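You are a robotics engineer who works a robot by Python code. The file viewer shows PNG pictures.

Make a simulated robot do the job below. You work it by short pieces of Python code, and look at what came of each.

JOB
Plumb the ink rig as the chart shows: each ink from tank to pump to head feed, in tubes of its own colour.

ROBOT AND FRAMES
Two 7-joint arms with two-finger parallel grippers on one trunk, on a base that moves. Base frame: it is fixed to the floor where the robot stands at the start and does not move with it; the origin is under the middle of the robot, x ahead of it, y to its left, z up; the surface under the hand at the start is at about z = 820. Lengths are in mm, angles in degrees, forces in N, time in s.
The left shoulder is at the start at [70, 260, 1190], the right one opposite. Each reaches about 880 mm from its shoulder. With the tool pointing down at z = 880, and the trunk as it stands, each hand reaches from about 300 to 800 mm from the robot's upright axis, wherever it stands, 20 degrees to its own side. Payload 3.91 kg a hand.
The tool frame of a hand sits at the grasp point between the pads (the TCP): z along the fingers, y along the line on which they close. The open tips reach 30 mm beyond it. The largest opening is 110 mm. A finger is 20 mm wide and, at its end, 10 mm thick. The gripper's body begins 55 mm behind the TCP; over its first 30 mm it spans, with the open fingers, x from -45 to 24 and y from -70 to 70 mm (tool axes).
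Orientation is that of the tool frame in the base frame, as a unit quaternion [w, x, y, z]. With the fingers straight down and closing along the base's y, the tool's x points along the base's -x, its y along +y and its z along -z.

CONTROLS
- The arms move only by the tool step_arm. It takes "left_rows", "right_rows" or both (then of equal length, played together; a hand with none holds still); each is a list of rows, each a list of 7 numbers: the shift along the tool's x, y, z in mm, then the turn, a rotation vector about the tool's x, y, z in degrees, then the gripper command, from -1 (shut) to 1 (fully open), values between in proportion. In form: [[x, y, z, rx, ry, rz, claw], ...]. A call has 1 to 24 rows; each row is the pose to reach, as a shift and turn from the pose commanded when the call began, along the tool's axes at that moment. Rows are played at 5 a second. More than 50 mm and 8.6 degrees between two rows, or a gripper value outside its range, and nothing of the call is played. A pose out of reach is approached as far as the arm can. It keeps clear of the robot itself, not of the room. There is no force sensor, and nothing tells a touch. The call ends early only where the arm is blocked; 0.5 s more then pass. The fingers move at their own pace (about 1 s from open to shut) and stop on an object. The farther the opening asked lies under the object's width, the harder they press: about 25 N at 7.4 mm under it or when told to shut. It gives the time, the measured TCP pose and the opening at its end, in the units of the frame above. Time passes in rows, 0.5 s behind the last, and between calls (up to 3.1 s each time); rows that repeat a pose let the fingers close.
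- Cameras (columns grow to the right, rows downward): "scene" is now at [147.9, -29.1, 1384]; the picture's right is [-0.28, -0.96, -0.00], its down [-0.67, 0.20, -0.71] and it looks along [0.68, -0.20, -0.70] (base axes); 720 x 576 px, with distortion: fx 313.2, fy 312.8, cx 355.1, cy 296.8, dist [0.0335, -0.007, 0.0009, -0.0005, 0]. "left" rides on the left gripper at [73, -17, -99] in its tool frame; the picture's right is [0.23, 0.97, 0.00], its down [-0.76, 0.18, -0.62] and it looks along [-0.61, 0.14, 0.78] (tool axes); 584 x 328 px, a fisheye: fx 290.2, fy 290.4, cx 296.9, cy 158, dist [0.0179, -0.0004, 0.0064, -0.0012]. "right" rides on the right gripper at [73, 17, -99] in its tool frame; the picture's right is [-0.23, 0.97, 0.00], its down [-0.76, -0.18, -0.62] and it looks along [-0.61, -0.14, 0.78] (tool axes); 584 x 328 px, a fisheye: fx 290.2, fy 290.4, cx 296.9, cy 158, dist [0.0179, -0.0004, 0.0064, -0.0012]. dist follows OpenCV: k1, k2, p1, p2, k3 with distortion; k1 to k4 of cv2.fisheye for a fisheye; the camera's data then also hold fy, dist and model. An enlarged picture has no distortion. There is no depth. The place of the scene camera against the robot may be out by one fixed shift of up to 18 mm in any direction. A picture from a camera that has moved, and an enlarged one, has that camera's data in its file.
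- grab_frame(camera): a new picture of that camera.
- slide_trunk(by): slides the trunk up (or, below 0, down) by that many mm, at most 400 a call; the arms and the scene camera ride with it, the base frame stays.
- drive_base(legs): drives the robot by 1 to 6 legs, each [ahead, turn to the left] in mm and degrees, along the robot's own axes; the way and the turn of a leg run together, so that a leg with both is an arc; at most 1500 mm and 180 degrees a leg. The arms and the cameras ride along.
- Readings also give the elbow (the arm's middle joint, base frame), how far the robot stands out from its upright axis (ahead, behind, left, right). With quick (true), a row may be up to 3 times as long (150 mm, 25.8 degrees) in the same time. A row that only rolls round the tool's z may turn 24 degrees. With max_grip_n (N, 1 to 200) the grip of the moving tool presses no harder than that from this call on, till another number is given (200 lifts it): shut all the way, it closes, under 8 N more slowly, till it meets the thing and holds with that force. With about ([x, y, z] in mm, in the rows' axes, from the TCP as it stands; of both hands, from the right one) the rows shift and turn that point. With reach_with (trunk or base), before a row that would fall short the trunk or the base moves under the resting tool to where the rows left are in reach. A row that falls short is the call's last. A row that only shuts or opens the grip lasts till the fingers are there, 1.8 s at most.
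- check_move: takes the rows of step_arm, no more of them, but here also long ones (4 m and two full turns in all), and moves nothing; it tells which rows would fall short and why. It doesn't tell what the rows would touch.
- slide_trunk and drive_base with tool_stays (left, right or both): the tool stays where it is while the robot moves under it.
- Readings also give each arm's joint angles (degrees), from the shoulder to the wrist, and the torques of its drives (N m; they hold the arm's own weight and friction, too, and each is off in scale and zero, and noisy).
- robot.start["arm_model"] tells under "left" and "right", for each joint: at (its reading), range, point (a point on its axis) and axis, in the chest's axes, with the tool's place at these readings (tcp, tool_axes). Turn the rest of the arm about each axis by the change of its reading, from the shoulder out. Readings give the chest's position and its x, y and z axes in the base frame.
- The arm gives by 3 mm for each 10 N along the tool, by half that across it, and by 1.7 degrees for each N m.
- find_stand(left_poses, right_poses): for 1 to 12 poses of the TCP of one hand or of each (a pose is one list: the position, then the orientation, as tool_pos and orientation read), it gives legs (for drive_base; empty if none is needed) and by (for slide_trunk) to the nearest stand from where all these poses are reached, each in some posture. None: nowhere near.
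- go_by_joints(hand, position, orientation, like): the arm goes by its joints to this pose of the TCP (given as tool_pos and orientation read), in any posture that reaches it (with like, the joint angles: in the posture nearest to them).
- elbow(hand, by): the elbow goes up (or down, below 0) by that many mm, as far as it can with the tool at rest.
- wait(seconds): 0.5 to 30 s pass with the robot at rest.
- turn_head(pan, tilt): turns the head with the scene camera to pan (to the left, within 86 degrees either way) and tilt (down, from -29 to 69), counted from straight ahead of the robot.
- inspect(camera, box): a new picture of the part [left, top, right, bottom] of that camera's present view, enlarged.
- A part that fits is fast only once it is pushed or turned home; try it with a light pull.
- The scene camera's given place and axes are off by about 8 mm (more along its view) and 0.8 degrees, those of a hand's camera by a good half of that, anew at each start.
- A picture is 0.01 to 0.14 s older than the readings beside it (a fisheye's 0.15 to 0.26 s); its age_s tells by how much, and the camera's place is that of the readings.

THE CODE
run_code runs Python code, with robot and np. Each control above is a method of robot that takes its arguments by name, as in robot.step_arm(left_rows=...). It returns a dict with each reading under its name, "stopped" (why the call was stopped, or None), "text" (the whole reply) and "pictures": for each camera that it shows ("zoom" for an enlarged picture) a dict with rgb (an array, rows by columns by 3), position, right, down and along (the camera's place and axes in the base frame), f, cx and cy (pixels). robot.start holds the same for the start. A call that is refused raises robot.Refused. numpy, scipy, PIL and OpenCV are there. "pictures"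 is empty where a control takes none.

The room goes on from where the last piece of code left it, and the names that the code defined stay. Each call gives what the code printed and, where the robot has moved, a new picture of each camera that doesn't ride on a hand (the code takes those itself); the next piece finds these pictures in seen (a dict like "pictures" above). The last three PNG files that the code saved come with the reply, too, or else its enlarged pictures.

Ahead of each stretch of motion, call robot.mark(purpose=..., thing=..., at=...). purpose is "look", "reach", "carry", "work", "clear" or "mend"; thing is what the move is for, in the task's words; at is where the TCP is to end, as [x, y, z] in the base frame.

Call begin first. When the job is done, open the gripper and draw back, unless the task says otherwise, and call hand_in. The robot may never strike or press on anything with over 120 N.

Request:
begin()

```text
The code runs in /workdir/runs/start0.
time_s: 0.0
left_tool_pos: [311.2, -56.0, 1254.6]
left_orientation: [0.0, 0.0, 1.0, 0.0]
left_width: 110.1
left_joint angles: [149.1, -3.7, -91.0, 100.1, -67.3, 56.3, -154.4]
left_joint torques: [11.16, 8.57, 3.53, -5.38, -0.11, 0.03, -0.07]
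left_elbow: [262.8, 206.7, 1511.8]
right_tool_pos: [377.0, -439.4, 1218.2]
right_orientation: [0.0, 0.0, 1.0, 0.0]
right_width: 109.5
right_joint angles: [-5.7, 138.9, 21.1, 113.9, -74.8, 48.0, 132.9]
right_joint torques: [11.18, 12.46, 5.33, -5.34, 0.13, 0.1, 0.02]
right_elbow: [125.7, -499.3, 1479.1]
trunk travel left (down, up): [-700.0, 240.0]
robot x, y, heading: [-2.0, 0.8, -0.1]
stands out: [430.0, 284.0, 323.0, 583.0]
chest position: [0.1, -0.2, 1189.8]
chest axes: [[1.0, 0.0, -0.0001], [0.0, 1.0, 0.0002], [0.0001, -0.0002, 1.0]]
head pan, tilt: [-16.4, 44.6]
at 0 s; pictures: scene
```

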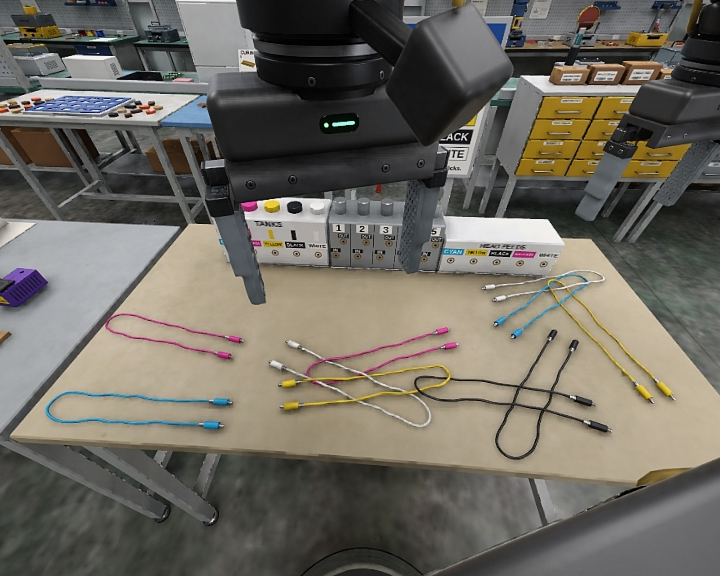

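```python
import numpy as np, cv2, json
from PIL import Image
print(robot.start.keys())
print({k:v for k,v in robot.start.items() if k not in ('pictures','text')})
def save(p,name):
    Image.fromarray(p['rgb']).save(name)
for c in ['left','right']:
    r=robot.grab_frame(camera=c)
    p=r['pictures'][c]
    print({k:v for k,v in p.items() if k!='rgb'})
    save(p,f'{c}0.png')
print({k:v for k,v in robot.start['pictures']['scene'].items() if k!='rgb'})
```

```text
dict_keys(['stopped', 'text', 'time_s', 'left_tool_pos', 'left_orientation', 'left_width', 'left_joint angles', 'left_joint torques', 'left_elbow', 'right_tool_pos', 'right_orientation', 'right_width', 'right_joint angles', 'right_joint torques', 'right_elbow', 'trunk travel left (down, up)', 'robot x, y, heading', 'stands out', 'chest position', 'chest axes', 'head pan, tilt', 'pictures', 'arm_model'])
{'stopped': None, 'time_s': 0.0, 'left_tool_pos': [311.2, -56.0, 1254.6], 'left_orientation': [0.0, 0.0, 1.0, 0.0], 'left_width': 110.1, 'left_joint angles': [149.1, -3.7, -91.0, 100.1, -67.3, 56.3, -154.4], 'left_joint torques': [11.16, 8.57, 3.53, -5.38, -0.11, 0.03, -0.07], 'left_elbow': [262.8, 206.7, 1511.8], 'right_tool_pos': [377.0, -439.4, 1218.2], 'right_orientation': [0.0, 0.0, 1.0, 0.0], 'right_width': 109.5, 'right_joint angles': [-5.7, 138.9, 21.1, 113.9, -74.8, 48.0, 132.9], 'right_joint torques': [11.18, 12.46, 5.33, -5.34, 0.13, 0.1, 0.02], 'right_elbow': [125.7, -499.3, 1479.1], 'trunk travel left (down, up)': [-700.0, 240.0], 'robot x, y, heading': [-2.0, 0.8, -0.1], 'stands out': [430.0, 284.0, 323.0, 583.0], 'chest position': [0.1, -0.2, 1189.8], 'chest axes': [[1.0, 0.0, -0.0001], [0.0, 1.0, 0.0002], [0.0001, -0.0002, 1.0]], 'head pan, tilt': [-16.4, 44.6], 'arm_model': {'left': {'at': [149.12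, -3.75, -90.97, 100.13, -67.29, 56.28, -154.36], 'range': [[-66.0, 170.0], [-23.0, 147.0], [-147.0, 147.0], [2.0, 144.0], [-84.0, 84.0], [-115.0, 115.0], [-172.0, 172.0]], 'point': [[69.9, 188.0, 0.0], [69.9, 260.4, 0.0], [128.0, 253.0, 97.2], [263.1, 204.8, 322.1], [253.3, -27.9, 298.2], [311.5, -55.7, 255.1], [311.5, -55.7, 200.1]], 'axis': [[0.0, -1.0, 0.0002], [-0.8583, 0.0001, 0.5132], [-0.5121, 0.0652, -0.8565], [0.8587, 0.0168, -0.5122], [-0.5007, 0.2397, -0.8317], [0.4319, 0.9019, -0.0001], [0.0001, 0.0001, 1.0]], 'slides': [False, False, False, False, False, False, False], 'tcp': [311.5, -55.8, 65.1], 'tool_axes': [[-1.0, -0.0009, 0.0001], [-0.0009, 1.0, -0.0001], [-0.0001, -0.0001, -1.0]]}, 'right': {'at': [-5.74, 138.93, 21.06, 113.94, -74.83, 47.97, 132.92], 'range': [[-66.0, 170.0], [-23.0, 147.0], [-147.0, 147.0], [2.0, 144.0], [-84.0, 84.0], [-115.0, 115.0], [-172.0, 172.0]], 'point': [[69.9, -187.5, 0.1], [69.9, -259.9, 0.1], [78.4, -334.4, 85.3], [127.9, -500.0, 288.4], [336.9, -395.9, 270.9], [376.1, -438.1, 219.0], [376.1, -438.1, 164.0]], 'axis': [[0.0, -1.0, 0.0002], [-0.995, 0.0, 0.0999], [0.0754, -0.6568, 0.7503], [-0.2963, 0.7037, 0.6457], [0.4552, -0.4903, 0.7432], [0.7328, 0.6804, 0.0001], [0.0004, -0.0004, -1.0]], 'slides': [False, False, False, False, False, False, False], 'tcp': [376.2, -438.2, 29.0], 'tool_axes': [[-1.0, 0.0008, -0.0004], [0.0008, 1.0, -0.0004], [0.0004, -0.0004, -1.0]]}}}
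{'position': array([ 237.9,  -74.6, 1353.1]), 'right': array([-2.278e-01,  9.737e-01,  2.000e-04]), 'down': array([0.7613, 0.1779, 0.6234]), 'along': array([ 0.607 ,  0.1421, -0.7819]), 'f': 290.2, 'cx': 296.9, 'cy': 158.0, 'fy': 290.4, 'dist': array([ 0.0179, -0.0004,  0.0064, -0.0012]), 'model': 'fisheye', 'age_s': 0.235}
{'position': array([ 302.6, -422.4, 1319.1]), 'right': array([2.301e-01, 9.732e-01, 9.000e-04]), 'down': array([ 0.7606, -0.1804,  0.6237]), 'along': array([ 0.6071, -0.1428, -0.7817]), 'f': 290.2, 'cx': 296.9, 'cy': 158.0, 'fy': 290.4, 'dist': array([ 0.0179, -0.0004,  0.0064, -0.0012]), 'model': 'fisheye', 'age_s': 0.225}
{'position': array([ 147.9,  -29.1, 1384. ]), 'right': array([-2.831e-01, -9.591e-01, -2.000e-04]), 'down': array([-0.6736,  0.199 , -0.7118]), 'along': array([ 0.6827, -0.2014, -0.7023]), 'f': 313.2, 'cx': 355.1, 'cy': 296.8, 'fy': 312.8, 'dist': array([ 0.0335, -0.007 ,  0.0009, -0.0005,  0.    ]), 'model': 'radial', 'age_s': 0.116}
at 0 s; pictures: left0.png, right0.png
```

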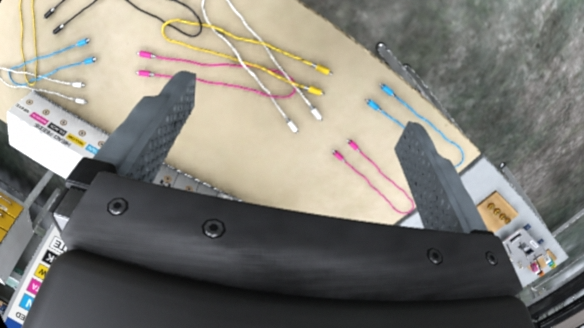

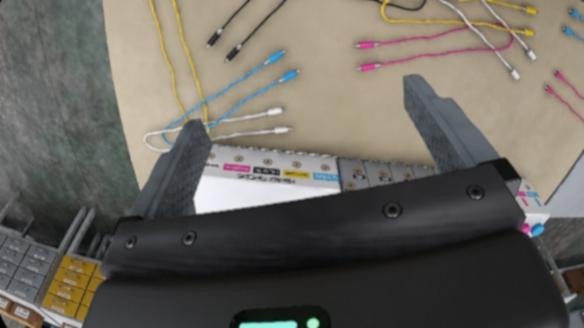

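```python
def zoom(cam,box,name):
    r=robot.inspect(camera=cam,box=box)
    p=r['pictures']['zoom']; save(p,name); return p
z1=zoom('scene',[200,170,400,290],'z1.png')
z2=zoom('scene',[400,170,600,290],'z2.png')
z3=zoom('scene',[380,0,580,200],'z3.png')
print(z1['rgb'].shape,{k:v for k,v in z1.items() if k!='rgb'})
```

```text
(579, 720, 3) {'position': array([ 147.9,  -29.1, 1384. ]), 'right': array([-2.831e-01, -9.591e-01, -2.000e-04]), 'down': array([-0.6736,  0.199 , -0.7118]), 'along': array([ 0.6827, -0.2014, -0.7023]), 'f': 1135.1, 'cx': 557.3, 'cy': 530.6, 'age_s': 0.116}
at 0 s; pictures: z1.png, z2.png, z3.png
```

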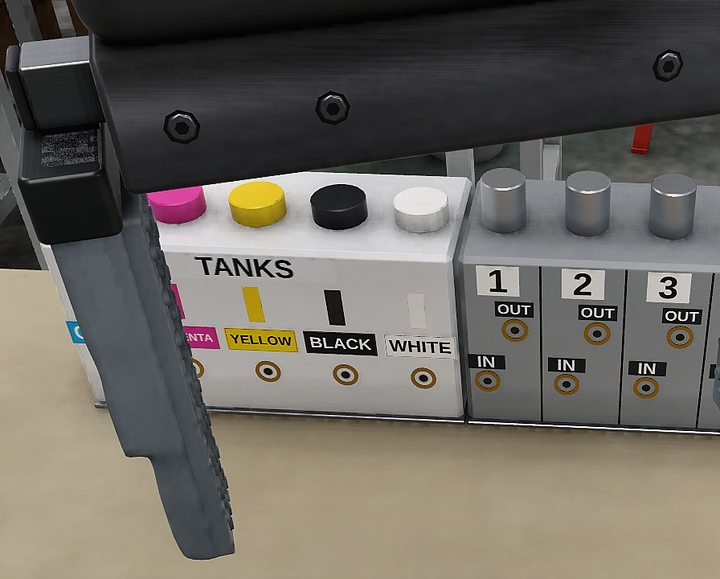

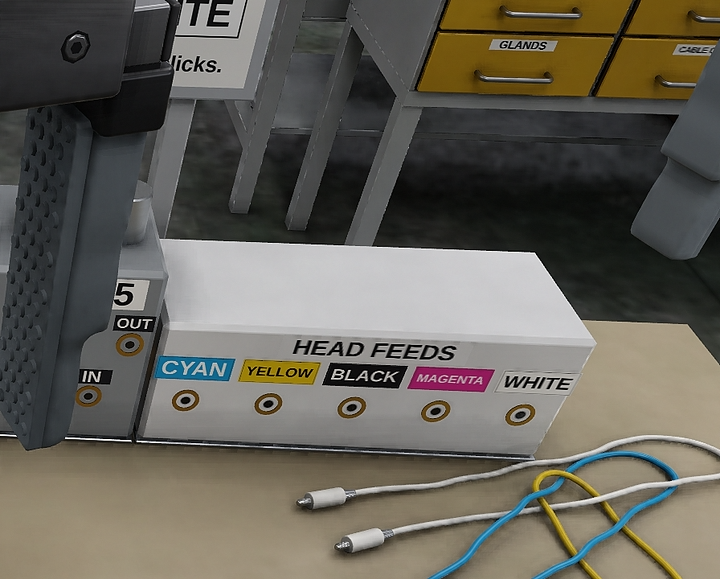

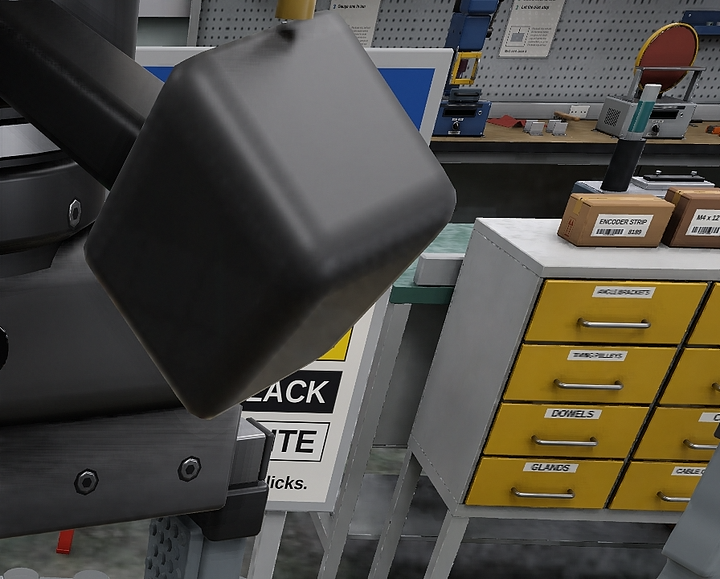

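```python
from scipy.spatial.transform import Rotation as Rot
def ray(p,u,v):
    fy=p.get('fy',p['f'])
    K=np.array([[p['f'],0,p['cx']],[0,fy,p['cy']],[0,0,1.]])
    pt=np.array([[[u,v]]],float)
    m=p.get('model')
    if m=='fisheye': x,y=cv2.fisheye.undistortPoints(pt,K,np.array(p['dist'],float))[0,0]
    elif m=='radial': x,y=cv2.undistortPointsIter(pt,K,np.array(p['dist'],float),None,None,(3,100,1e-9))[0,0]
    else: x,y=(u-p['cx'])/p['f'],(v-p['cy'])/fy
    d=np.array(p['along'])+x*np.array(p['right'])+y*np.array(p['down'])
    return np.array(p['position'],float),d/np.linalg.norm(d)
def onz(p,u,v,z):
    o,d=ray(p,u,v); return o+d*(z-o[2])/d[2]
def proj(p,X):
    X=np.atleast_2d(np.array(X,float))-np.array(p['position'])
    c=np.stack([X@np.array(p['right']),X@np.array(p['down']),X@np.array(p['along'])],1)
    fy=p.get('fy',p['f'])
    K=np.array([[p['f'],0,p['cx']],[0,fy,p['cy']],[0,0,1.]])
    m=p.get('model')
    if m=='fisheye': uv=cv2.fisheye.projectPoints(c[:,None,:].copy(),np.zeros(3),np.zeros(3),K,np.array(p['dist'],float))[0][:,0]
    elif m=='radial': uv=cv2.projectPoints(c,np.zeros(3),np.zeros(3),K,np.array(p['dist'],float))[0][:,0]
    else: uv=np.stack([c[:,0]/c[:,2]*p['f']+p['cx'],c[:,1]/c[:,2]*fy+p['cy']],1)
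    return uv
S0=robot.start['pictures']['scene']
np.set_printoptions(precision=1,suppress=True)
for n,(u,v) in dict(tl=(188,224),tr=(590,239),nl=(10,437),nr=(640,484),rigL=(226,263),rigR=(550,277),rig1=(330,267),rig2=(438,272),mag1=(235,340),mag2=(224,355),cy1=(222,402),cy2=(213,425),w1=(293,344),w2=(276,365),y1=(288,383),y2=(290,406),m3=(442,331),m4=(450,346),k1=(584,401),k2=(599,426),k3=(552,335),k4=(574,346),c3=(500,322),c4=(517,333),w3=(489,287),w4=(499,298),y3=(644,393),y4=(665,389)).items():
    print(n,onz(S0,u,v,820))
a=zoom('scene',[20,290,260,450],'z1.png')
b=zoom('scene',[250,300,490,460],'z2.png')
c=zoom('scene',[460,255,700,470],'z3.png')
```

```text
tl [1183.   242.4  820. ]
tr [ 735.4 -960.8  820. ]
nl [534.9 477.  820. ]
nr [ 168.7 -501.4  820. ]
rigL [933.2 124.2 820. ]
rigR [ 620.3 -719.   820. ]
rig1 [ 831.9 -156.7  820. ]
rig2 [ 725.2 -439.9  820. ]
mag1 [640.2 105.9 820. ]
mag2 [605.3 129.1 820. ]
cy1 [494.8 132.  820. ]
cy2 [453.8 146.8 820. ]
w1 [592.  -16.4 820. ]
w2 [548.   25.5 820. ]
y1 [498.8   7.1 820. ]
y2 [449.5   9.9 820. ]
m3 [ 531.9 -351.   820. ]
m4 [ 488.7 -347.8  820. ]
k1 [ 304.3 -526.9  820. ]
k2 [ 258.8 -515.   820. ]
k3 [ 452.6 -582.7  820. ]
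k4 [ 414.1 -606.4  820. ]
c3 [ 518.4 -494.4  820. ]
c4 [ 479.1 -511.4  820. ]
w3 [ 631.7 -539.6  820. ]
w4 [ 588.7 -540.1  820. ]
y3 [ 287.  -648.8  820. ]
y4 [ 282.8 -694.7  820. ]
at 0 s; pictures: z1.png, z2.png, z3.png
```

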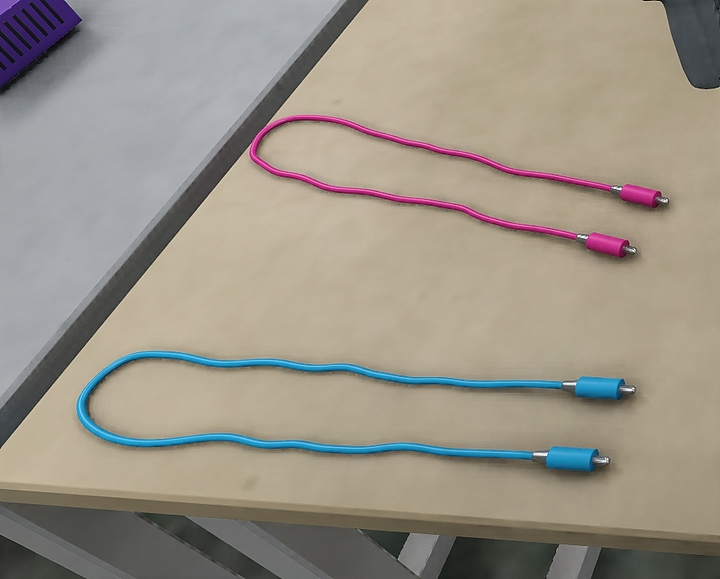

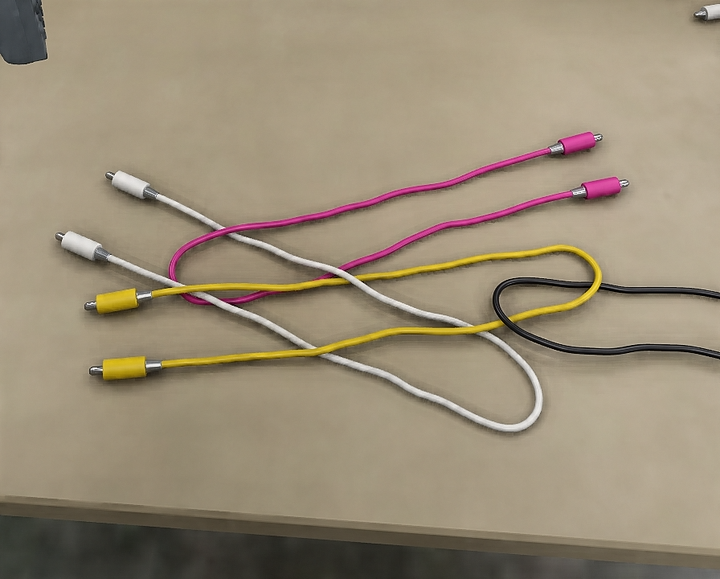

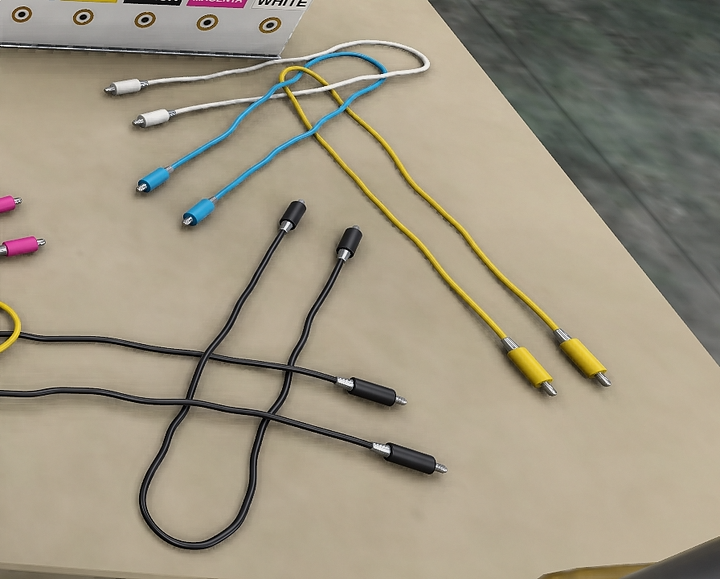

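```python
import time, os
print(os.cpu_count())
AM=robot.start['arm_model']
def rodr(a,th):
    a=np.asarray(a,float);a=a/np.linalg.norm(a)
    K=np.array([[0,-a[2],a[1]],[a[2],0,-a[0]],[-a[1],a[0],0]])
    return np.eye(3)+np.sin(th)*K+(1-np.cos(th))*K@K
def fk(hand,q,full=False):
    m=AM[hand]; R=np.eye(3); t=np.zeros(3); pts=[];axs=[]
    for i in range(7):
        p=np.array(m['point'][i]);a=np.array(m['axis'][i])
        pts.append(R@p+t);axs.append(R@a/np.linalg.norm(a))
        Ri=rodr(a,np.radians(q[i]-m['at'][i]))
        t=t+R@(p-Ri@p); R=R@Ri
    P=R@np.array(m['tcp'])+t; Rt=R@np.array(m['tool_axes']).T
    return (P,Rt,np.array(pts),np.array(axs)) if full else (P,Rt)
for h in ['left','right']:
    P,Rt,pts,axs=fk(h,np.zeros(7),True)
    print(h,P);print(Rt);print(pts);print(axs)
# ports: assume vertical face
A=onz(S0,226,263,820);B=onz(S0,550,277,820)
Lv=(A-B)/np.linalg.norm(A-B);Fv=np.array([Lv[1],-Lv[0],0]);print(np.degrees(np.arctan2(Fv[1],Fv[0])),A@Fv)
def onplane(p,u,v,n,d):
    o,r=ray(p,u,v);return o+r*(d-o@n)/(r@n)
for nm,(u,v) in dict(bl=(95,405),b1=(465,420),b2=(715,431)).items():
    X=onz(z1,u,v,820);print(nm,X@Fv,X@Lv)
for nm,(u,v) in dict(b3=(135,442),b4=(535,458)).items():
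    X=onz(z2,u,v,820);print(nm,X@Fv,X@Lv)
for z,dd in [(z1,dict(Y=(267,371),K=(345,375),W=(423,378),I1=(487,381),I2=(566,384),I3=(645,388),O1=(514,330),O2=(597,333),O3=(680,337),top=(455,250),top2=(470,262))),(z2,dict(I5=(88,396),O5=(129,345),hC=(185,400),hY=(268,404),hK=(351,407),hM=(435,411),hW=(520,414),top=(595,343)))]:
    for nm,(u,v) in dd.items():
        X=onplane(z,u,v,Fv,A@Fv);print(nm,round(X@Lv,1),round(X[2],1))
```

```text
2
left [  70.1  260.1 -878.1]
[[-1.  0.  0.]
 [ 0.  1. -0.]
 [-0. -0. -1.]]
[[  69.9  188.     0. ]
 [  69.9  260.4   -0. ]
 [  69.9  260.4 -113.5]
 [ 100.9  260.3 -378.4]
 [  70.   260.3 -610.5]
 [  70.   260.3 -688.1]
 [  70.   260.2 -743.1]]
[[ 0. -1.  0.]
 [ 1. -0.  0.]
 [-0.  0.  1.]
 [-0. -1.  0.]
 [ 1. -0.  0.]
 [-0. -1.  0.]
 [-0.  0.  1.]]
right [  70.  -260.3 -877.9]
[[-1.  0.  0.]
 [ 0.  1. -0.]
 [-0. -0. -1.]]
[[  69.9 -187.5    0.1]
 [  69.9 -259.9    0.1]
 [  69.9 -260.  -113.4]
 [ 100.9 -260.  -378.3]
 [  69.9 -260.1 -610.3]
 [  69.9 -260.2 -687.9]
 [  69.9 -260.2 -742.9]]
[[ 0. -1.  0.]
 [-1. -0. -0.]
 [ 0. -0. -1.]
 [ 0. -1.  0.]
 [-1. -0. -0.]
 [-0. -1.  0.]
 [ 0. -0. -1.]]
-20.358772163988046 831.6825160357427
bl 836.18058932085 440.5815598513791
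b1 837.467381886336 143.99851553889627
b2 837.2602055287305 -51.3887636842032
b3 833.3824091837146 -156.89455977598402
b4 835.0059984871473 -453.56342474419563
Y 292.2 864.3
K 232.3 863.5
W 172.7 863.8
I1 124.1 863.5
I2 64.4 863.7
I3 5.1 863.1
O1 102.4 910.4
O2 42.3 910.7
O3 -17.4 910.0
top 141.3 974.3
top2 131.4 965.3
I5 -114.7 863.0
O5 -136.3 909.4
hC -185.1 863.1
hY -245.0 862.6
hK -304.3 863.0
hM -364.2 862.5
hW -424.0 863.0
top -448.1 926.0
at 0 s; pictures: none, as the robot has not moved
```

```python
def tf(X): X=np.asarray(X); return np.stack([X@Fv,X@Lv,X[...,2]],-1)
def plen(z,pts):
    P=np.array([onz(z,u,v,823) for u,v in pts]);return np.linalg.norm(np.diff(P,axis=0),axis=1).sum()
T=dict(
magL=(a,[(612,188),(560,178),(510,171),(470,155),(430,147),(380,135),(330,119),(295,118),(265,132),(254,152),(270,170),(300,177),(335,190),(380,193),(460,207),(500,223),(577,236)]),
cyL=(a,[(563,385),(480,384),(400,380),(340,367),(280,363),(215,364),(150,354),(110,368),(82,405),(100,434),(150,444),(230,437),(290,445),(350,450),(410,447),(533,456)]),
whL=(b,[(158,197),(230,235),(290,257),(340,273),(390,302),(460,322),(510,352),(538,395),(530,422),(505,428),(470,415),(410,388),(380,372),(330,357),(260,320),(190,291),(108,258)]),
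yeL=(b,[(152,295),(200,287),(280,288),(380,276),(470,260),(560,248),(590,260),(598,280),(575,304),(520,317),(460,331),(400,330),(320,351),(240,357),(162,364)]),
magR=(b,[(550,151),(490,168),(440,186),(400,192),(330,213),(240,228),(190,245),(172,270),(185,293),(225,301),(290,289),(350,265),(400,245),(440,226),(490,217),(572,194)]),
whR=(c,[(148,82),(200,77),(250,69),(300,58),(360,42),(400,46),(428,62),(410,72),(340,84),(280,96),(230,103),(176,111)]),
cyR=(c,[(173,166),(230,132),(245,112),(280,85),(320,60),(350,54),(380,65),(380,82),(350,100),(315,128),(275,152),(245,172),(220,196)]),
yeR=(c,[(505,338),(440,270),(380,208),(325,145),(295,105),(282,78),(295,68),(320,78),(345,105),(385,145),(415,185),(455,222),(485,262),(557,330)]),
bkA=(c,[(283,232),(255,280),(228,328),(205,358),(185,408),(160,455),(143,500),(155,532),(195,546),(230,530),(250,490),(255,445),(280,400),(292,360),(312,310),(340,262)]))
for k,(z,p) in T.items(): print(k,round(plen(z,p)))
print('bkB',plen(S0,[(575,398),(530,389),(480,381),(440,379),(420,377),(415,384),(422,395),(440,400),(480,400),(520,405),(560,414),(588,422)]))
for nm,z,tip,b0,b1,rel in [('cy1',a,(636,390),(621,389),(577,387),(563,385)),('cy2',a,(610,461),(594,460),(548,458),(533,456)),('y2',b,(89,372),(103,370),(146,367),(162,365)),('y1',b,(84,306),(97,304),(137,299),(152,295))]:
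    P=[onz(z,*q,828) for q in (tip,b0,b1,rel)]
    print(nm,[round(np.linalg.norm(P[i]-P[i+1]),1) for i in range(3)])
p1=zoom('scene',[195,385,245,435],'z1.png')
p2=zoom('scene',[322,222,372,262],'z2.png')
```

```text
magL 599
cyL 606
whL 615
yeL 616
magR 611
whR 598
cyR 590
yeR 623
bkA 617
bkB 630.0225124962527
cy1 [np.float64(9.3), np.float64(27.2), np.float64(9.0)]
cy2 [np.float64(9.4), np.float64(26.9), np.float64(9.1)]
y2 [np.float64(8.6), np.float64(26.5), np.float64(9.9)]
y1 [np.float64(8.4), np.float64(25.9), np.float64(9.9)]
at 0 s; pictures: z1.png, z2.png
```

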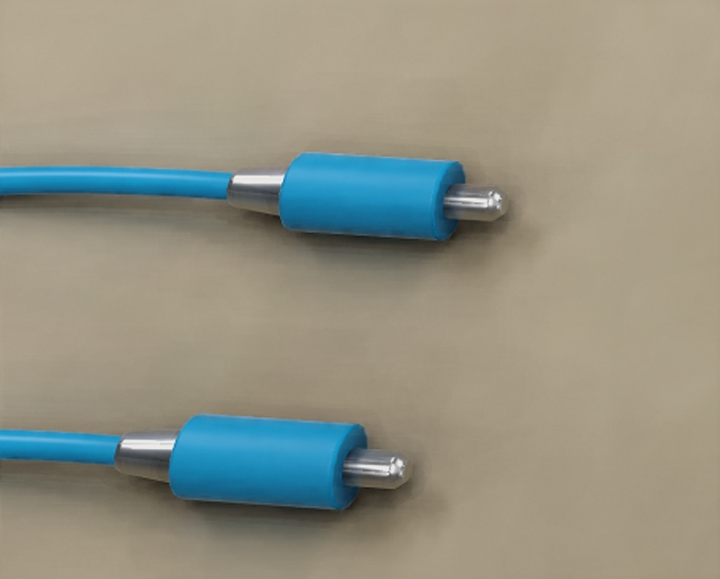

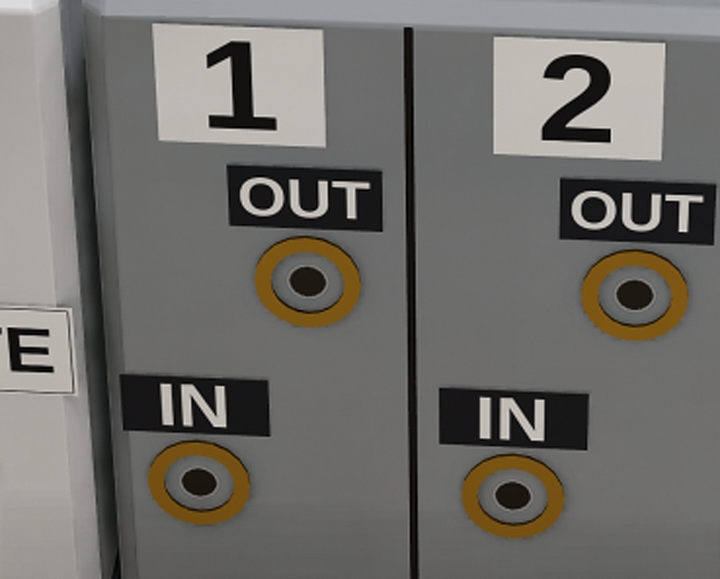

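```python
p1=zoom('scene',[0,400,360,576],'z1.png')
p2=zoom('scene',[280,400,640,576],'z2.png')
for (u,v) in [(160,520),(210,522),(545,520),(538,480),(355,548)]:
    print((u,v),tf(onz(S0,u,v,0)),tf(onz(S0,u,v,200)))
def Rtool(az,tilt):
    # az: base-frame direction the plug points; tilt: fingers lean that way
    a=np.radians(az);t=np.radians(tilt)
    f=np.array([np.cos(a),np.sin(a),0]);l=np.array([-np.sin(a),np.cos(a),0]);up=np.array([0,0,1.])
    z=np.sin(t)*f-np.cos(t)*up; x=np.cross(l,z)
    return np.stack([x,l,z],1)
def quat(R):
    q=Rot.from_matrix(R).as_quat();return [float(q[3]),float(q[0]),float(q[1]),float(q[2])]
def qR(q): return Rot.from_quat([q[1],q[2],q[3],q[0]]).as_matrix()
AZ=np.degrees(np.arctan2(Fv[1],Fv[0]))
def T2B(F,L,z): return F*Fv+L*Lv+np.array([0,0,z])
Ri=Rtool(AZ,30)
lp=[list(T2B(817,L,860)-22*Ri[:,2])+quat(Ri) for L in (412,172,5)]
rp=[list(T2B(817,L,z)-22*Ri[:,2])+quat(Ri) for L,z in ((-424,860),(102,908),(5,860))]
r=robot.find_stand(left_poses=[[float(x) for x in p] for p in lp],right_poses=[[float(x) for x in p] for p in rp]);print(r['text'])
```

```text
(160, 520) [358.7 742.4   0. ] [328.3 638.6 200. ]
(210, 522) [362.6 561.4   0. ] [331.7 483.8 200. ]
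(545, 520) [ 452.2 -641.1    0. ] [ 408.4 -544.9  200. ]
(538, 480) [ 581.2 -661.7    0. ] [ 518.7 -562.6  200. ]
(355, 548) [322.5  36.3   0. ] [297.4  34.6 200. ]
legs: [[0.0, -18.4], [237.2, 0.0], [0.0, 3.4]]
by: 0.0
at 0 s; pictures: scene, z1.png, z2.png
```

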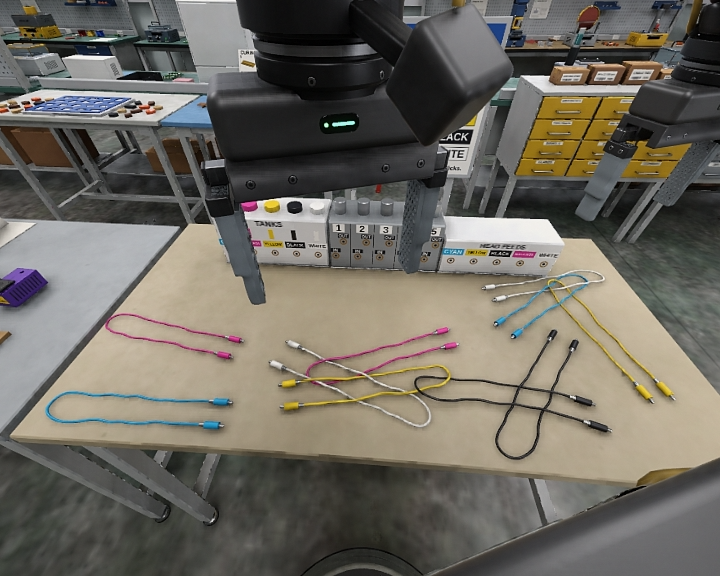

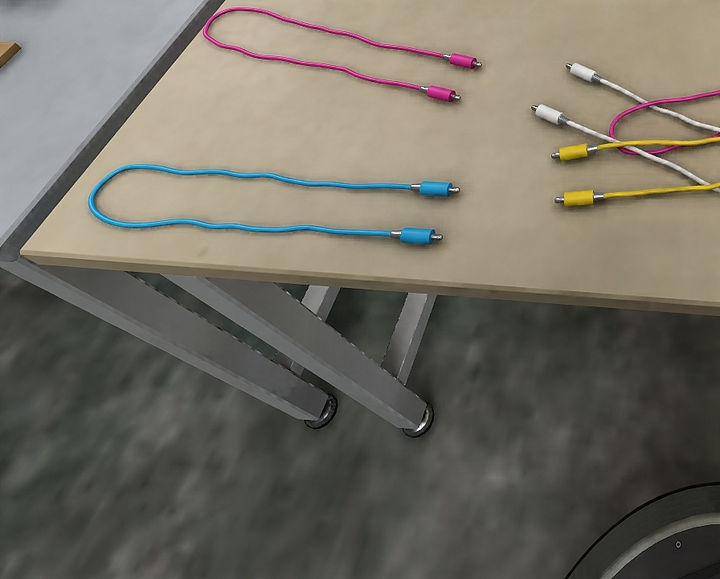

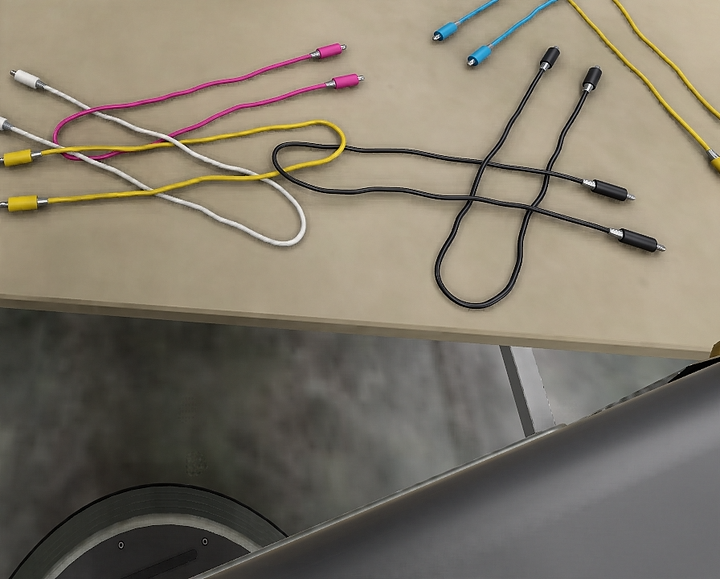

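```python
from scipy.spatial.transform import Slerp
ST=dict(robot.start)
def upd(r):
    for k,v in r.items():
        if k not in('pictures','text'): ST[k]=v
    return r
def pose(h): return np.array(ST[h+'_tool_pos'],float),qR(ST[h+'_orientation'])
def ik(h,P,R,q0,chest=None,it=100,qpref=None):
    # P,R in chest axes
    q=np.array(q0,float);rg=np.array(AM[h]['range'])
    for k in range(it):
        p,Rt,pts,axs=fk(h,q,True)
        e=np.r_[P-p,200*Rot.from_matrix(R@Rt.T).as_rotvec()]
        if np.linalg.norm(e)<0.3: break
        J=np.vstack([np.cross(axs,p-pts).T,200*axs.T])
        w=np.ones(7)
        for rep in range(3):
            Jw=J*w
            dq=np.degrees(w*(Jw.T@np.linalg.solve(Jw@Jw.T+100*np.eye(6),e)))
            bad=((q<=rg[:,0]+1e-6)&(dq<0))|((q>=rg[:,1]-1e-6)&(dq>0))
            if not bad.any():break
            w[bad]=0
        s=min(1,15/np.abs(dq).max());q=np.clip(q+s*dq,rg[:,0],rg[:,1])
    return q,np.linalg.norm(e)
def rel_rows(P0,R0,poses,claws):
    rows=[]
    for (P,R),c in zip(poses,claws):
        rows.append([float(x) for x in np.r_[R0.T@(P-P0),np.degrees(Rot.from_matrix(R0.T@R).as_rotvec()),c]])
    return rows
P0,R0=pose('left')
rows=rel_rows(P0,R0,[(np.array([380,330,1100.]),Rtool(-40,20))],[0])
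r=robot.check_move(left_rows=rows);print(r)
```

```text
{'stopped': None, 'text': 'left hand would fall short: row 1 (row 1: joint 5, 7 at its end (1 is at the shoulder); short by 200.0 mm and 21.0 degrees; another posture of the arm reaches the last pose; with reach_with the robot looks for a place from which the rows are in reach)', 'left hand would fall short': 'row 1 (row 1: joint 5, 7 at its end (1 is at the shoulder); short by 200.0 mm and 21.0 degrees; another posture of the arm reaches the last pose; with reach_with the robot looks for a place from which the rows are in reach)', 'pictures': {}}
at 0 s; pictures: scene
```

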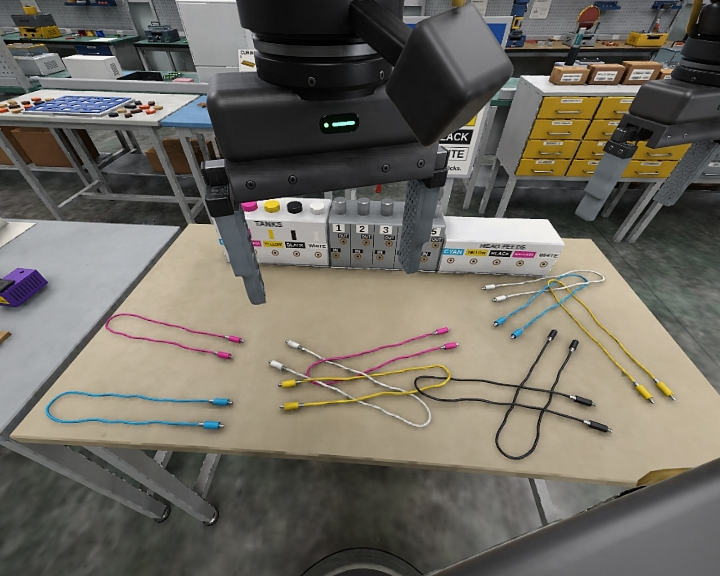

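```python
rng=np.random.default_rng(0)
def margin(h,q):
    rg=np.array(AM[h]['range']);return np.minimum(q-rg[:,0],rg[:,1]-q)
def sols(h,P,R,n=40):
    rg=np.array(AM[h]['range']);out=[]
    for i in range(n):
        q0=rg[:,0]+(rg[:,1]-rg[:,0])*rng.uniform(.1,.9,7)
        q,e=ik(h,P,R,q0,it=60)
        if e<0.5: out.append(q)
    return out
def show(h,F,L,z,az,tilt,d=130,zc=1190,k=3):
    R=Rtool(az,tilt);P=np.array([F-d,L,z-zc])-22*R[:,2]
    s=sols(h,P,R)
    s.sort(key=lambda q:-margin(h,q).min())
    print(h,F,L,z,az,len(s))
    for q in s[:k]: print('   ',np.round(q),round(margin(h,q).min()),fk(h,q,True)[2][3].round())
t=time.time()
for L in (412,172,5,-115): show('left',817,L,860,0,30)
show('left',415,296,828,-75,30);show('left',563,322,828,-90,30);show('left',560,190,828,70,30);show('left',465,180,828,108,30);show('left',550,250,828,180,30);show('left',550,250,828,-135,30)
print(time.time()-t)
```

```text
left 817 412 860 0 19
    [  92.   47. -111.   81.  -46.  -12.  122.] 36 [349. 518.  -2.]
    [  95.   46. -118.   81.  -42.  -10.  125.] 29 [353. 514.  12.]
    [ 42.   5.  34.  79. -56. -93.  22.] 22 [ 341.  313. -261.]
left 817 172 860 0 20
    [ 36.  -2. -12.  88.  -5. -94.  17.] 21 [ 315.  244. -290.]
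    [ 36.  -2. -12.  88.  -6. -94.  18.] 21 [ 315.  244. -290.]
    [ 36.  -2. -10.  88. -12. -94.  22.] 21 [ 315.  243. -289.]
code7:24: RuntimeWarning: divide by zero encountered in scalar divide
  s=min(1,15/np.abs(dq).max());q=np.clip(q+s*dq,rg[:,0],rg[:,1])
left 817 5 860 0 22
    [ 85.  -2. -98.  62. -67. -27. 151.] 17 [445. 215. -35.]
    [ 84.  -2. -96.  61. -68. -29. 149.] 16 [445. 216. -39.]
    [ 53.  -8. -29.  64. -60. -85.  90.] 15 [ 382.  194. -206.]
left 817 -115 860 0 20
    [ 69. -20. -53.  35. -52. -65. 102.] 3 [ 399.  106. -109.]
    [ 69. -20. -54.  34. -52. -63. 103.] 3 [ 400.  105. -106.]
    [ 55. -21. -41.  49. -14. -81.  59.] 2 [ 368.  108. -178.]
left 415 296 828 -75 26
    [-60. 119.   0. 141.  -3. -16.  54.] 3 [244. 592.  65.]
    [-60. 118.   1. 141.  -4. -16.  54.] 3 [240. 594.  63.]
    [-63. 109.  15. 141. -19. -16.  56.] 3 [198. 616.  31.]
left 563 322 828 -90 24
    [  89.   65. -113.  111.  -47.   13.   45.] 33 [254. 592. -15.]
    [  80.   66. -100.  110.  -53.   12.   43.] 31 [247. 594. -36.]
    [  80.   66. -100.  110.  -53.   12.   43.] 31 [247. 594. -36.]
left 560 190 828 70 5
    [ 100.   -3. -131.  116.  -78.   -5.  -84.] 6 [444. 215.  45.]
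    [  97.   -1. -126.  116.  -84.   -6.  -84.] 0 [447. 228.  29.]
    [ 110.  -14. -147.  118.  -56.   -1.  -81.] 0 [420. 150.  98.]
left 465 180 828 108 9
    [ 100.   -4. -130.  120.  -71.   12.  -45.] 13 [443. 208.  46.]
    [  98.   -3. -127.  120.  -74.   11.  -45.] 10 [445. 215.  37.]
    [  98.   -3. -127.  120.  -74.   11.  -45.] 10 [445. 217.  35.]
left 550 250 828 180 18
    [  89.   29. -110.   92.  -83.   25.  -29.] 1 [416. 416. -19.]
    [104. -22. 142.  97.  54.  36.  22.] 1 [422. 133.  62.]
    [104. -23. 142.  97.  54.  36.  22.] 0 [422. 133.  62.]
left 550 250 828 -135 18
    [  94.   43. -120.  103.  -56.   26.   15.] 27 [365. 500.   5.]
    [  96.   42. -124.  104.  -52.   27.   16.] 23 [367. 496.  15.]
    [ 79.  46. -94. 101. -75.  20.  10.] 9 [350. 510. -57.]
12.985119342803955
at 0 s; pictures: none, as the robot has not moved
```

```python
def fl(x): return [float(v) for v in x]
robot.mark(purpose='reach',thing='ink rig',at=fl(T2B(411,20,1254)))
r=upd(robot.drive_base(legs=[[102,-20.3]]));print(r['text'])
r=upd(robot.turn_head(pan=0,tilt=48))
def chest():
    return np.array(ST['chest position'],float),np.array(ST['chest axes'],float).T
def to_chest(P,R):
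    c,C=chest();return C.T@(P-c),C.T@R
R=Rtool(AZ-90,30);P=T2B(545,400,1000)
Pc,Rc=to_chest(P,R)
q,e=ik('left',Pc,Rc,[89,65,-113,111,-47,13,45]);print(q,e,fk('left',q,True)[2][3])
```

```text
time_s: 2.1
left_tool_pos: [373.8, -176.1, 1254.8]
left_orientation: [0.0, 0.172, 0.985, 0.0]
left_width: 110.1
left_joint angles: [149.1, -3.7, -91.0, 100.1, -67.3, 56.3, -154.4]
left_joint torques: [11.51, 8.5, 3.33, -5.97, -0.13, 0.07, -0.03]
left_elbow: [419.4, 84.0, 1510.3]
right_tool_pos: [304.9, -557.4, 1218.1]
right_orientation: [0.0, 0.173, 0.985, 0.0]
right_width: 109.5
right_joint angles: [-5.7, 138.9, 21.0, 114.0, -74.8, 48.0, 132.9]
right_joint torques: [11.18, 12.39, 5.5, -5.09, 0.12, 0.11, 0.05]
right_elbow: [47.8, -531.8, 1476.5]
trunk travel left (down, up): [-700.0, 240.0]
robot x, y, heading: [100.4, -16.1, -19.7]
stands out: [429.0, 284.0, 323.0, 583.0]
chest position: [99.6, -17.7, 1190.2]
chest axes: [[0.9404, -0.3401, 0.0005], [0.3401, 0.9404, 0.0], [-0.0005, 0.0002, 1.0]]
head pan, tilt: [-16.4, 44.6]
[ 110.1   69.8 -107.4  109.7  -68.2   29.6   45.1] 0.051383314256783254 [221.7 605.4  45.7]
at 3 s; pictures: scene
```

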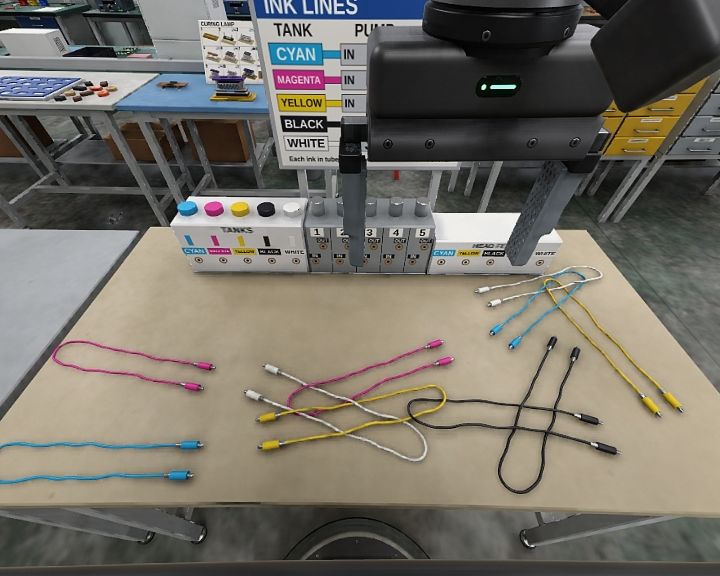

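```python
S1=seen['scene']
R=Rtool(AZ-90,30);P=T2B(560,370,960)
Pc,Rc=to_chest(P,R)
q,e=ik('left',Pc,Rc,[89,65,-113,111,-47,13,45]);print(q,e,fk('left',q,True)[2][3])
robot.mark(purpose='reach',thing='magenta tube',at=fl(P))
r=upd(robot.go_by_joints(hand='left',position=fl(P),orientation=quat(R),like=fl(q)));print(r['text'])
ch=zoom('scene',[240,0,500,180],'z1.png')
HL0=robot.grab_frame(camera='left')['pictures']['left'];save(HL0,'l.png')
```

```text
[ 103.9   65.7 -108.6  109.5  -60.7   24.7   48.1] 0.00281489627716966 [249.3 593.3  34.1]
time_s: 7.7
left_tool_pos: [655.9, 151.8, 959.3]
left_orientation: [0.149, 0.793, 0.551, -0.213]
left_width: 110.1
left_joint angles: [106.1, 65.6, -111.4, 109.9, -59.2, 25.1, 48.6]
left_joint torques: [14.69, -3.85, 6.81, -0.96, 0.5, 0.39, -0.13]
left_elbow: [534.4, 455.4, 1228.7]
right_tool_pos: [304.8, -557.5, 1218.2]
right_orientation: [0.0, 0.173, 0.985, 0.0]
right_width: 109.5
right_joint angles: [-5.6, 139.1, 21.0, 113.8, -75.0, 48.2, 132.7]
right_joint torques: [10.77, 12.07, 5.65, -5.19, 0.13, 0.1, 0.02]
right_elbow: [47.6, -531.2, 1477.3]
trunk travel left (down, up): [-700.0, 240.0]
robot x, y, heading: [100.4, -16.1, -19.7]
stands out: [533.0, 284.0, 669.0, 582.0]
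chest position: [101.5, -17.4, 1188.2]
chest axes: [[0.9404, -0.3402, -0.0002], [0.3402, 0.9404, 0.0], [0.0002, -0.0001, 1.0]]
head pan, tilt: [0.1, 47.9]
at 8 s; pictures: scene, z1.png, l.png
```

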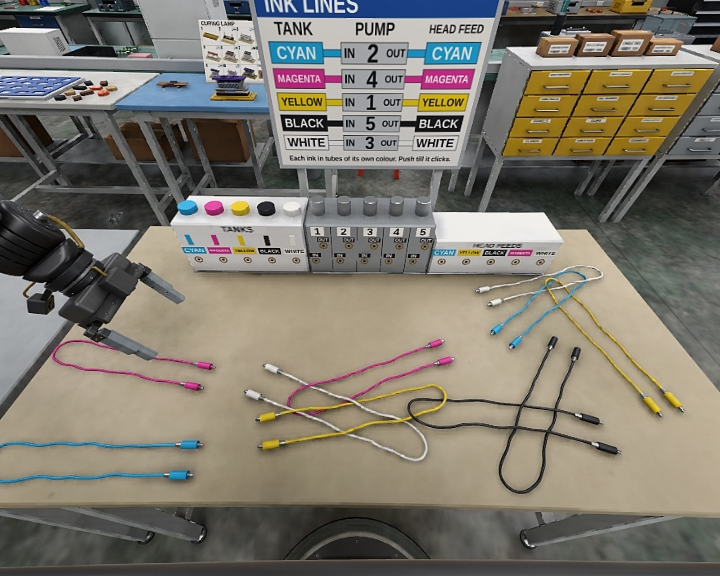

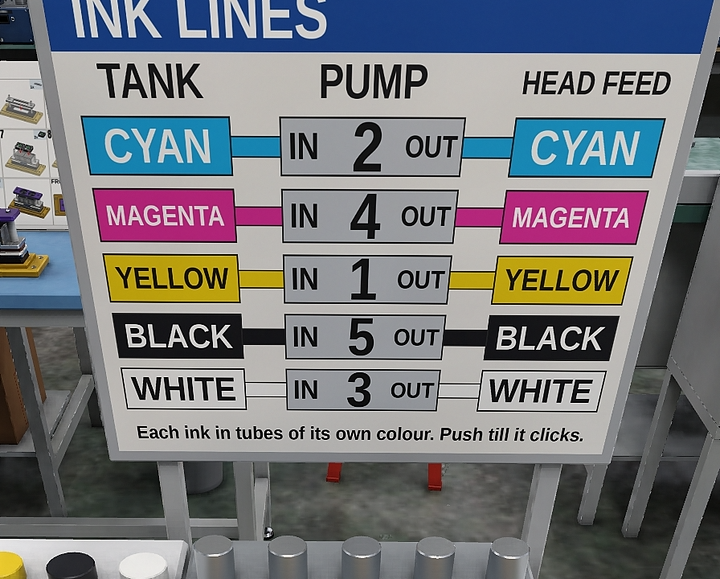

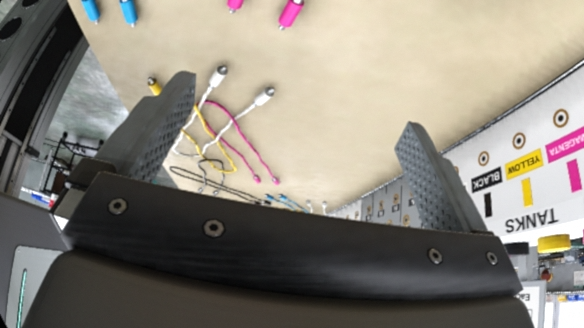

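```python
S2=seen['scene']
g1=zoom('scene',[60,250,200,370],'z1.png')
g2=zoom('left',[80,40,240,200],'z2.png')
g3=zoom('left',[370,90,530,250],'z3.png')
for g in (g1,g2,g3): print(g['rgb'].shape,{k:v for k,v in g.items() if k!='rgb'})
print({k:v for k,v in HL0.items() if k!='rgb'})
```

```text
(579, 720, 3) {'position': array([ 240. ,  -67.6, 1376.6]), 'right': array([-0.3, -0.9,  0. ]), 'down': array([-0.7,  0.3, -0.7]), 'along': array([ 0.6, -0.2, -0.7]), 'f': 1522.7, 'cx': 1432.8, 'cy': 225.9, 'age_s': 0.097}
(584, 584, 3) {'position': array([ 676.7,  262.4, 1008. ]), 'right': array([ 1. , -0.2, -0.1]), 'down': array([ 0. , -0.4,  0.9]), 'along': array([-0.2, -0.9, -0.4]), 'f': 750.8, 'cx': 733.8, 'cy': 424.5, 'age_s': 0.249}
(584, 584, 3) {'position': array([ 676.7,  262.4, 1008. ]), 'right': array([ 1. , -0.2, -0.1]), 'down': array([ 0. , -0.4,  0.9]), 'along': array([-0.2, -0.9, -0.4]), 'f': 727.0, 'cx': -187.3, 'cy': 249.9, 'age_s': 0.249}
{'position': array([ 676.7,  262.4, 1008. ]), 'right': array([ 1. , -0.2, -0.1]), 'down': array([ 0. , -0.4,  0.9]), 'along': array([-0.2, -0.9, -0.4]), 'f': 290.2, 'cx': 296.9, 'cy': 158.0, 'fy': 290.4, 'dist': array([ 0., -0.,  0., -0.]), 'model': 'fisheye', 'age_s': 0.249}
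at 8 s; pictures: z1.png, z2.png, z3.png
```

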